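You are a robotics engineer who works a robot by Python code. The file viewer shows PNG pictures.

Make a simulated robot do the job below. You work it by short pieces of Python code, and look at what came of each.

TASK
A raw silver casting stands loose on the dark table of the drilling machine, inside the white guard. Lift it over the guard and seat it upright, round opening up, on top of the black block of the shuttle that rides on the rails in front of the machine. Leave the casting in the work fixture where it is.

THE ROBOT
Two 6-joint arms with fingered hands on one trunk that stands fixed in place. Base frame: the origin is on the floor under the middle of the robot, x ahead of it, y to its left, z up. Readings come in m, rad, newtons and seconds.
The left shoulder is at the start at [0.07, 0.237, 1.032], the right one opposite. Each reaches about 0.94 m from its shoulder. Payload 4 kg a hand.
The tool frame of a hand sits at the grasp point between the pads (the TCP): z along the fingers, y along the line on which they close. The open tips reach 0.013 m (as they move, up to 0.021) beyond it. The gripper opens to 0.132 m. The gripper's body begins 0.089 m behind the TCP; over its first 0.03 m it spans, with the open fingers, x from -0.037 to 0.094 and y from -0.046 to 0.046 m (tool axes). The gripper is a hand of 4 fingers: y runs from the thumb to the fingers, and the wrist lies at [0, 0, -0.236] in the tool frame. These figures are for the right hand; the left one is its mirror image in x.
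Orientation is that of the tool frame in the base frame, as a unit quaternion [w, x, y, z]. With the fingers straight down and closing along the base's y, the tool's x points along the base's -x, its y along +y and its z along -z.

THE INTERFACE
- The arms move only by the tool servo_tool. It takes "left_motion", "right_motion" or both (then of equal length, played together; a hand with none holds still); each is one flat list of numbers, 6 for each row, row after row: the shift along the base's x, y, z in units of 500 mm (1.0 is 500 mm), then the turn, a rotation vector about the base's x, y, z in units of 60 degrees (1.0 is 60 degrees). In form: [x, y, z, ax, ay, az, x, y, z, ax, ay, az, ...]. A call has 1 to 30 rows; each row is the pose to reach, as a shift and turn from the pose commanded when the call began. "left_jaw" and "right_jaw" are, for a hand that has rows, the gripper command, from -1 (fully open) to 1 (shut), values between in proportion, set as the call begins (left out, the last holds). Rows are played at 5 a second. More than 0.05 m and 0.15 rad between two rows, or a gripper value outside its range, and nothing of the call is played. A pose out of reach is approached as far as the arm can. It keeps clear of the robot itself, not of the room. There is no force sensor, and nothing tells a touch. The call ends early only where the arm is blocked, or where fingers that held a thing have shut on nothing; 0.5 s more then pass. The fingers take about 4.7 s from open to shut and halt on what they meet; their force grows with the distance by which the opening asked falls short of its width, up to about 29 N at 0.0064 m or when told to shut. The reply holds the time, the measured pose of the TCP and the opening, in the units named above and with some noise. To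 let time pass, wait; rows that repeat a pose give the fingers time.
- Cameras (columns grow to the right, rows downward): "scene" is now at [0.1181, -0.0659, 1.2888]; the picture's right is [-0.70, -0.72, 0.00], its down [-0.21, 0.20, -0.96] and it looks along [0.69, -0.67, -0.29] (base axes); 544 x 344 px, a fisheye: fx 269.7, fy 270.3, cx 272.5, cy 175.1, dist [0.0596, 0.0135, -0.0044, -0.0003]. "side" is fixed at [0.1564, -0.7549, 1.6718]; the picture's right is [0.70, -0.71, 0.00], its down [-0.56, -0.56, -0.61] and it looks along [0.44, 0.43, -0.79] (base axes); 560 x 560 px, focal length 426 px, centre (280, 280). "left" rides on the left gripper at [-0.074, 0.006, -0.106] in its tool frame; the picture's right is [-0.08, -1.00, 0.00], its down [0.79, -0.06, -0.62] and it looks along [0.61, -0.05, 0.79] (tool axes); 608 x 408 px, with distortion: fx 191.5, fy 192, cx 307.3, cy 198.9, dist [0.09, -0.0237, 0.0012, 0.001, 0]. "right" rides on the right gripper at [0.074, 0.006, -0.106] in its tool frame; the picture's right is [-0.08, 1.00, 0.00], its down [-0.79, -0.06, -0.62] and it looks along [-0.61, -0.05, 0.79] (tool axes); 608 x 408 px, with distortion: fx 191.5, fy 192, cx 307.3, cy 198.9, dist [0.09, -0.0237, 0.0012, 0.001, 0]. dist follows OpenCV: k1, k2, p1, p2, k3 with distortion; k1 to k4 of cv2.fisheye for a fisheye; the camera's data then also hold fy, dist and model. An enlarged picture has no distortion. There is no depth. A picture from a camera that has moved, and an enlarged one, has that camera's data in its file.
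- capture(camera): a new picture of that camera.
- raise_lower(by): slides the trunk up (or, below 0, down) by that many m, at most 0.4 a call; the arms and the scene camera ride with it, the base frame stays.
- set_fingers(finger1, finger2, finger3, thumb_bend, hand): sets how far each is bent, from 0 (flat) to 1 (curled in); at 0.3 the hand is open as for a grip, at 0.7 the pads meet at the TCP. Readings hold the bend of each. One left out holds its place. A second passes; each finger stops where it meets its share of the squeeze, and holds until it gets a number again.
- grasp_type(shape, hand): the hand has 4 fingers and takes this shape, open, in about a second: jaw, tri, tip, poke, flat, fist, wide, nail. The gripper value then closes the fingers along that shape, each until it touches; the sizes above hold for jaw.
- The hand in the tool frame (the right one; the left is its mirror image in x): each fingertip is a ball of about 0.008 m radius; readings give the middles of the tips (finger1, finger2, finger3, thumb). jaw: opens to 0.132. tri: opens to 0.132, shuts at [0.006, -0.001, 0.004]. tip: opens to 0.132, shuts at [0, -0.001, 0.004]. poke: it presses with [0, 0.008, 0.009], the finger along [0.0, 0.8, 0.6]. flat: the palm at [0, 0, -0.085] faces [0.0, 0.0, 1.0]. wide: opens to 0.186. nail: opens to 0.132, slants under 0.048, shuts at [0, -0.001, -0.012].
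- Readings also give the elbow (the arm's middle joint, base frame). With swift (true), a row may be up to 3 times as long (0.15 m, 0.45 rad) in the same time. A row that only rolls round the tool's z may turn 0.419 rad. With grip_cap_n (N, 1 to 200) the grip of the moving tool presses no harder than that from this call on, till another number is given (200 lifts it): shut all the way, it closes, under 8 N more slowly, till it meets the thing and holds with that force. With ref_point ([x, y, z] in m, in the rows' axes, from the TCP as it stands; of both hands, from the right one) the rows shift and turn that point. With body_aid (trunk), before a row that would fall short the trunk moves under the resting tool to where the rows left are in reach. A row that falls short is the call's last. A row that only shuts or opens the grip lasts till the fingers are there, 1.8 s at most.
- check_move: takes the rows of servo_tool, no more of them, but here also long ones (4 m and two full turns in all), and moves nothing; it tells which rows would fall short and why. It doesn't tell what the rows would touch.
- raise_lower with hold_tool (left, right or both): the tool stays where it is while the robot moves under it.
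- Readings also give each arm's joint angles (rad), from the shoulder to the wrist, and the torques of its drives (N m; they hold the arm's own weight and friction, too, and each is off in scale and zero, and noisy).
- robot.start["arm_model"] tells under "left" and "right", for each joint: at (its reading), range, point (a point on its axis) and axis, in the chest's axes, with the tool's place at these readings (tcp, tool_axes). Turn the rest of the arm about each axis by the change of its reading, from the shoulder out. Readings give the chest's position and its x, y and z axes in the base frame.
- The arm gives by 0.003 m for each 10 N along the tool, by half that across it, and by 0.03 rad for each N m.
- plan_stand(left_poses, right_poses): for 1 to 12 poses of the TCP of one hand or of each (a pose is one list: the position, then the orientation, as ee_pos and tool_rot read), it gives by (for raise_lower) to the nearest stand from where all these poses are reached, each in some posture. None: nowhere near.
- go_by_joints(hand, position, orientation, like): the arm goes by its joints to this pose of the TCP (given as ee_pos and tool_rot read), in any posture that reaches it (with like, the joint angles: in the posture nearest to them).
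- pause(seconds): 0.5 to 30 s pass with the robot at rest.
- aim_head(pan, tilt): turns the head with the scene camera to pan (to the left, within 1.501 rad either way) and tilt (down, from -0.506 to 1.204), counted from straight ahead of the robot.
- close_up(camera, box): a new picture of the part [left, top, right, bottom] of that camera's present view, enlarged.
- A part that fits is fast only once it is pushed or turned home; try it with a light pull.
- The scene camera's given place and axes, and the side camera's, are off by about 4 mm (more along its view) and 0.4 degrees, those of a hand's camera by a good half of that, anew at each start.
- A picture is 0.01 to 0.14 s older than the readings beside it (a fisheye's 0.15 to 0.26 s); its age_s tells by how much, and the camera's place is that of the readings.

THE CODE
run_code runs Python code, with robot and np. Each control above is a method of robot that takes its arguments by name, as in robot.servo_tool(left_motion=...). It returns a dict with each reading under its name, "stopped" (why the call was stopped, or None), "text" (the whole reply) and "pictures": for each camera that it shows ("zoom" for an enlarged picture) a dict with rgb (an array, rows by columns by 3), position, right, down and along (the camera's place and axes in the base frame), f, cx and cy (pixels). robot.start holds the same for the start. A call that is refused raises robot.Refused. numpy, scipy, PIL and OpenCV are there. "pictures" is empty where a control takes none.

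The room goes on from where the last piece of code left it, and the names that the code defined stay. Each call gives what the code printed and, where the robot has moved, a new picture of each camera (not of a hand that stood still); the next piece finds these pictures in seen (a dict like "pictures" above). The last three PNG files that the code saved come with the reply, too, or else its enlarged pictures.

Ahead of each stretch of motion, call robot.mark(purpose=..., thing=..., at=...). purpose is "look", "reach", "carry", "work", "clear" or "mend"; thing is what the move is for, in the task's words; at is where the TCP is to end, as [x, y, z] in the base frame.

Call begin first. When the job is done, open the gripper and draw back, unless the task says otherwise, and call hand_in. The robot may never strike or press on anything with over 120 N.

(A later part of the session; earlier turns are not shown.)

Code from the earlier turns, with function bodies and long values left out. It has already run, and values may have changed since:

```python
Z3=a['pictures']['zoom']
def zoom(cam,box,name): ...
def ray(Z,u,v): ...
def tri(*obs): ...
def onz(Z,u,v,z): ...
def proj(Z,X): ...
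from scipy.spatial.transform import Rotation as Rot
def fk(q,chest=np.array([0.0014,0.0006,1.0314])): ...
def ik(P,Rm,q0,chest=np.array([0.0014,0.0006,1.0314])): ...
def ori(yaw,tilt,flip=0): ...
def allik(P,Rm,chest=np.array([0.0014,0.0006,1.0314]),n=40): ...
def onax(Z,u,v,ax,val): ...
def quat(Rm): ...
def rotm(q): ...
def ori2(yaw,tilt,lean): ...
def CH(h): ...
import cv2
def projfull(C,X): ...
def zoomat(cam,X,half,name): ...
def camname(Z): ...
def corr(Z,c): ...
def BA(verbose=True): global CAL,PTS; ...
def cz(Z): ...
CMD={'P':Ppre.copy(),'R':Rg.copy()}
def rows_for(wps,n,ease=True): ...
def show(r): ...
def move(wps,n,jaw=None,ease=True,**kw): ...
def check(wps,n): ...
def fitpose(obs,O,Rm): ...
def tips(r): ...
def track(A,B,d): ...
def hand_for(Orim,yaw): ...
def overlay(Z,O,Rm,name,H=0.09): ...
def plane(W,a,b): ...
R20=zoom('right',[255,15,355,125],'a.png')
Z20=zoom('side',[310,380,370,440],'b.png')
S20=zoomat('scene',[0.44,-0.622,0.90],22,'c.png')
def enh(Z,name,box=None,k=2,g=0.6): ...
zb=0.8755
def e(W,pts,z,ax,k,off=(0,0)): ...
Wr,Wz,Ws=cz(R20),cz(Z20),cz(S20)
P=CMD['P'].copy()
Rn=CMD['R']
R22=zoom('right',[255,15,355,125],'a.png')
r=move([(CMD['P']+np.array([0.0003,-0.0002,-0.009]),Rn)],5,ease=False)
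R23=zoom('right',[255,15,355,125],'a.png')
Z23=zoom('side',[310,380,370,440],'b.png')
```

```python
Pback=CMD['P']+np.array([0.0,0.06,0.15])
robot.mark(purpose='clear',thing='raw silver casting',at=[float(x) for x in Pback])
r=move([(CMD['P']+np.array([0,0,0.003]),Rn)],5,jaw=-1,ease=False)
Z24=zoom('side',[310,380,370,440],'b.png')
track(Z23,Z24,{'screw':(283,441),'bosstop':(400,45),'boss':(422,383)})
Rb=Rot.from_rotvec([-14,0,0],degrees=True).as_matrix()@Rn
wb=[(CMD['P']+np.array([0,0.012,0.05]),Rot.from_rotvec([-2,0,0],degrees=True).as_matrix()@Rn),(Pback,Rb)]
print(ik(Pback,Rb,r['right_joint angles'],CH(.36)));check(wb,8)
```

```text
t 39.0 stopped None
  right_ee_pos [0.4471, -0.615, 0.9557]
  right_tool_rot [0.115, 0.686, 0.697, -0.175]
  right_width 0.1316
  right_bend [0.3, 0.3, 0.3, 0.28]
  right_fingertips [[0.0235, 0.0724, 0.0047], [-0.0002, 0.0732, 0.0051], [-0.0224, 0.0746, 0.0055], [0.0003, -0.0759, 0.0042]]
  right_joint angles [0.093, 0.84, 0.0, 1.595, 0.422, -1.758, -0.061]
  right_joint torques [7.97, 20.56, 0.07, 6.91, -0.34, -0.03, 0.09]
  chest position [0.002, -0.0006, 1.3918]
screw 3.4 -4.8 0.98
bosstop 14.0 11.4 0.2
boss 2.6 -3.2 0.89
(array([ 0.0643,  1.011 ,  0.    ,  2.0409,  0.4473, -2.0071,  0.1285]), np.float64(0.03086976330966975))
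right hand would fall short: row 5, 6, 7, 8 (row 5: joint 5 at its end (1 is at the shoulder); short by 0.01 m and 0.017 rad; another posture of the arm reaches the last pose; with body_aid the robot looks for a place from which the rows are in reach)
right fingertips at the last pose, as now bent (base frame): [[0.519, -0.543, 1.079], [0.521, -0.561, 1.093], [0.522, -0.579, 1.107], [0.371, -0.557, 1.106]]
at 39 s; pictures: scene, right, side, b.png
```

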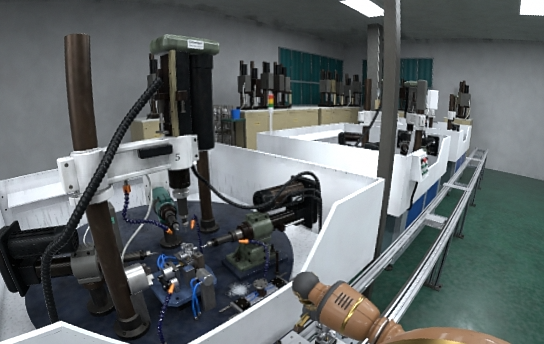

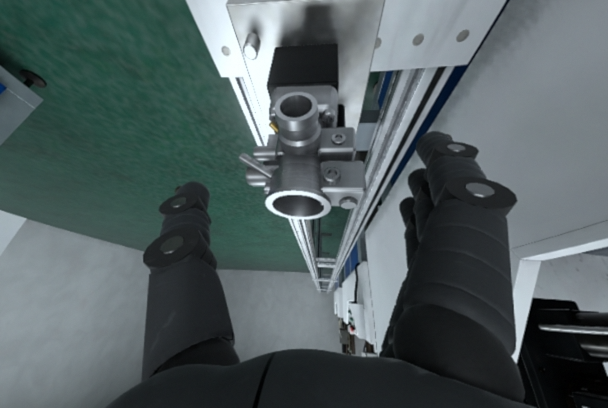

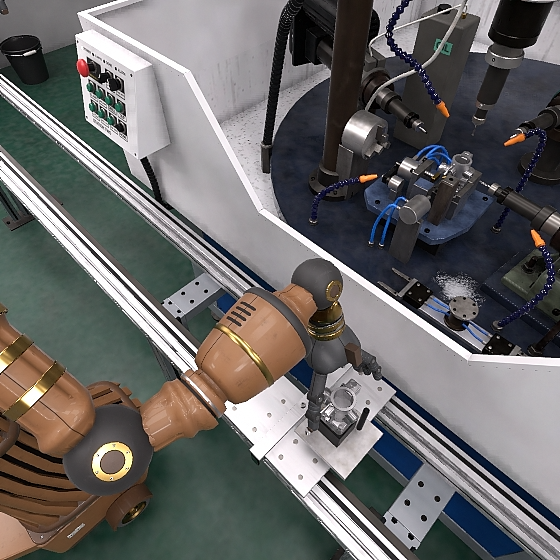

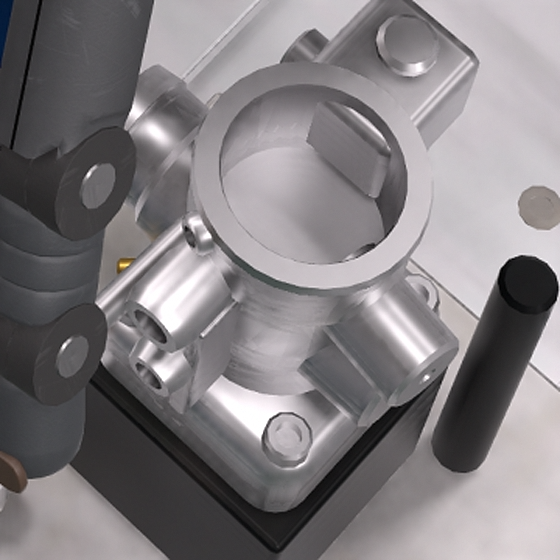

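```python
best=None
for dx,dy,dz,ax,ay in[(0,0.02,0.14,-10,-12),(0.01,0.03,0.14,-10,-20),(0.02,0.03,0.14,-8,-26),(0,0,0.12,-10,-20)]:
    Pb=CMD['P']+np.array([dx,dy,dz]);Rb=Rot.from_rotvec([ax,ay,0],degrees=True).as_matrix()@Rn
    w1=(CMD['P']+np.array([0,0.005,0.05]),Rot.from_rotvec([ax*.2,ay*.2,0],degrees=True).as_matrix()@Rn)
    q,e_=ik(Pb,Rb,r['right_joint angles'],CH(.36));print(q,e_,ik(*w1,r['right_joint angles'],CH(.36)))
    if best is None and e_<1e-4 and abs(q[5])<1.95 and q[1]<1.3 and check([w1,(Pb,Rb)],8).startswith('every row'): best=[w1,(Pb,Rb)]
if best:
    robot.mark(purpose='clear',thing='raw silver casting',at=[float(x) for x in best[-1][0]])
    r=move(best,8)
    Z25=zoomat('side',[0.44,-0.622,0.92],45,'a.png')
    R25=zoomat('right',[0.4425,-0.6255,0.91],60,'b.png')
    Z26=zoom('side',[280,100,560,380],'c.png')
    d=cv2.GaussianBlur(np.abs(Z26['rgb'].astype(np.float32)-Z3['rgb']).mean(2),(9,9),0)>25
    n,l,st,ce=cv2.connectedComponentsWithStats(d.astype(np.uint8));print(st[1:])
```

```text
[-0.0368  1.202   0.      1.9995  0.6168 -1.7889  0.3342] 7.2722352878280615e-09 (array([ 0.065 ,  0.9407,  0.    ,  1.7258,  0.5006, -1.8069,  0.031 ]), np.float64(5.415084024990869e-14))
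every row is in reach
right fingertips at the last pose, as now bent (base frame): [[0.522, -0.58, 1.088], [0.521, -0.599, 1.101], [0.52, -0.618, 1.114], [0.372, -0.598, 1.083]]
[-0.1758  1.3595  0.      2.066   0.6646 -1.5862  0.5642] 9.107133642775443e-10 (array([ 0.0365,  0.968 ,  0.    ,  1.7446,  0.528 , -1.7701,  0.0681]), np.float64(3.176203456794012e-12))
[-0.3251  1.5712  0.      2.0709  0.732  -1.3547  0.7918] 0.004814456738927373 (array([ 0.0137,  0.9941,  0.    ,  1.7562,  0.5595, -1.7375,  0.0973]), np.float64(5.7305479914282215e-11))
[-0.3713  1.5711  0.      1.9996  0.7531 -1.3668  0.712 ] 0.005695995155191953 (array([ 0.0365,  0.968 ,  0.    ,  1.7446,  0.528 , -1.7701,  0.0681]), np.float64(3.176203456794012e-12))
t 41.8 stopped None
  right_ee_pos [0.4453, -0.597, 1.0968]
  right_tool_rot [0.248, 0.686, 0.664, -0.163]
  right_width 0.1316
  right_bend [0.3, 0.3, 0.3, 0.28]
  right_fingertips [[0.0235, 0.0724, 0.0047], [-0.0002, 0.0732, 0.0051], [-0.0224, 0.0746, 0.0055], [0.0003, -0.0759, 0.0042]]
  right_joint angles [-0.023, 1.183, 0.0, 1.997, 0.599, -1.801, 0.312]
  right_joint torques [5.99, 21.81, -0.04, 2.73, -0.57, 0.07, 0.14]
  chest position [-0.0017, -0.0001, 1.3912]
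[[  366   158     3     2     3]
 [  231   170     1     1     1]
 [  425   177     4     3     7]
 [    0   190   223   370 26307]
 [  127   246    60    73  3084]
 [  136   302     8    10    59]
 [  347   426     3     3     8]
 [    0   440     3     6    14]
 [    0   461     3     3     8]
 [   15   474     8     7    23]
 [   68   528    17    15    65]
 [  122   532     2     2     3]
 [  221   542     3     3     5]
 [  140   556     8     4    26]]
at 42 s; pictures: scene, right, side, a.png, b.png, c.png
```

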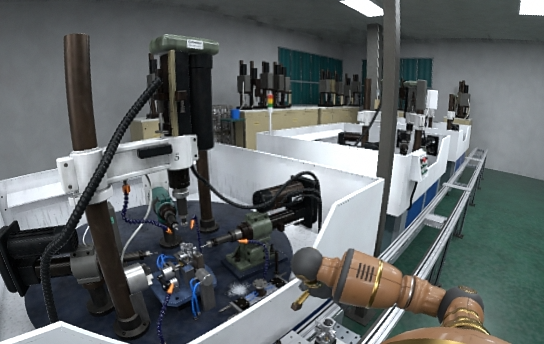

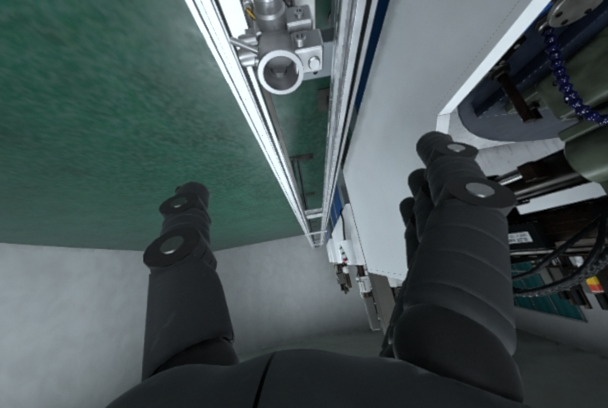

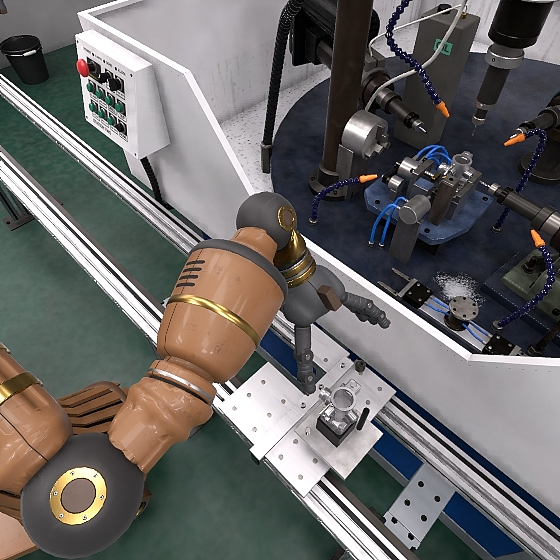

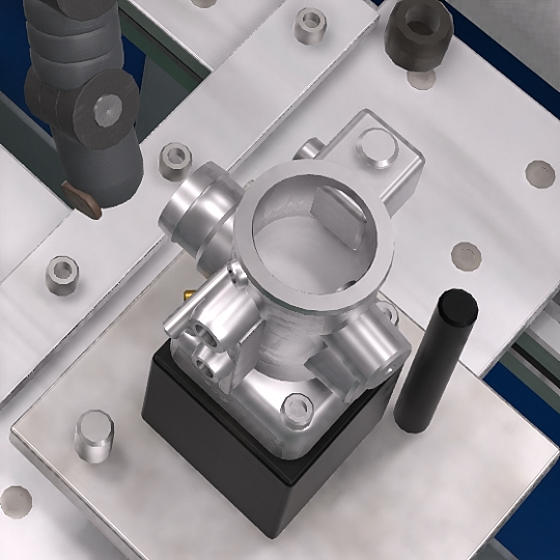

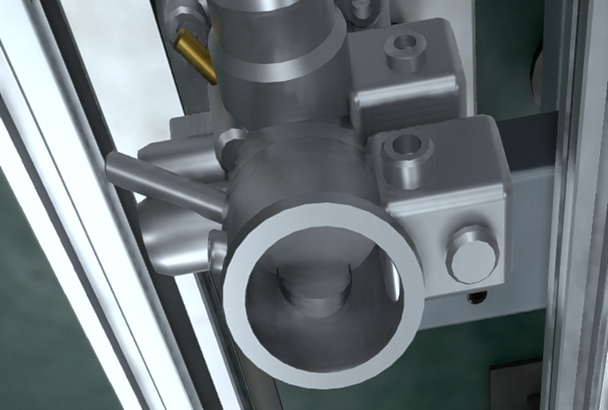

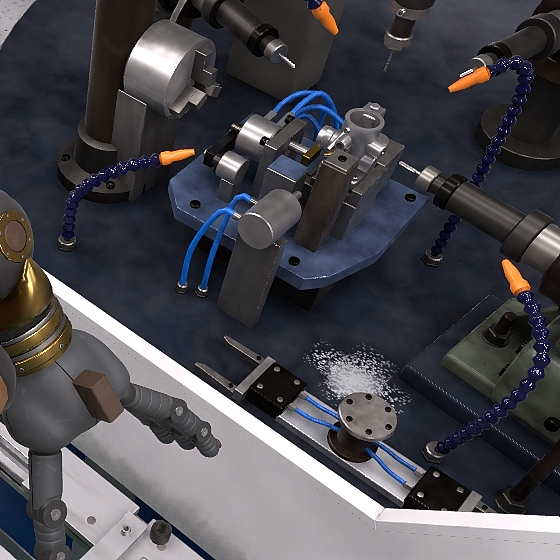

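```python
S25=zoomat('scene',[0.44,-0.622,0.91],22,'a.png')
C4=zoom('side',[0,10,180,190],'b.png')
print('rim',tri((cz(Z25),312,236),(cz(R25),324,296)))
```

```text
rim (array([ 0.4426, -0.6236,  0.9635]), [0.0011, 0.0011])
at 42 s; pictures: a.png, b.png
```

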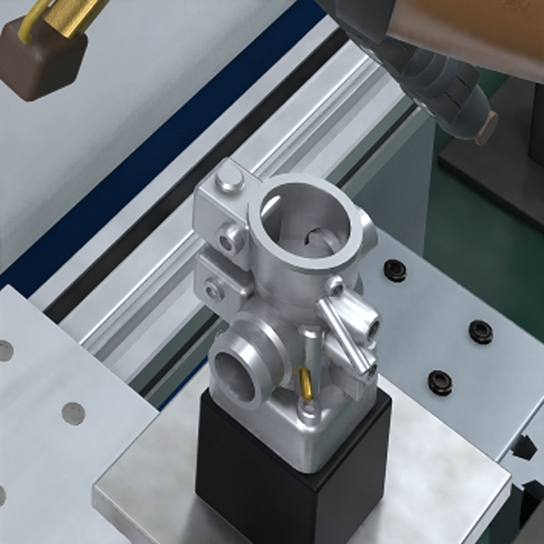

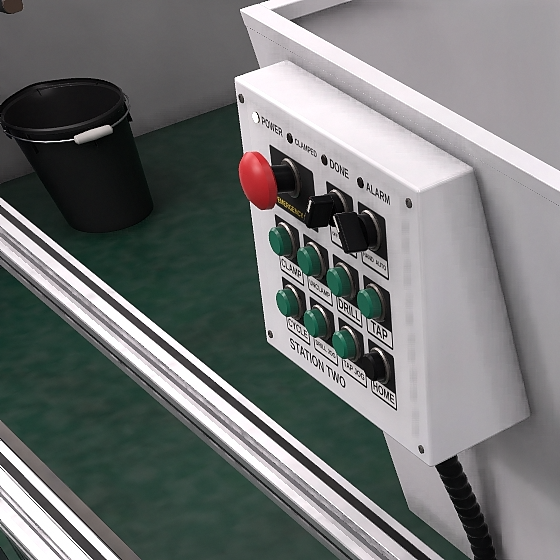

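Request:
hand_in()

```text
Handed in.
```

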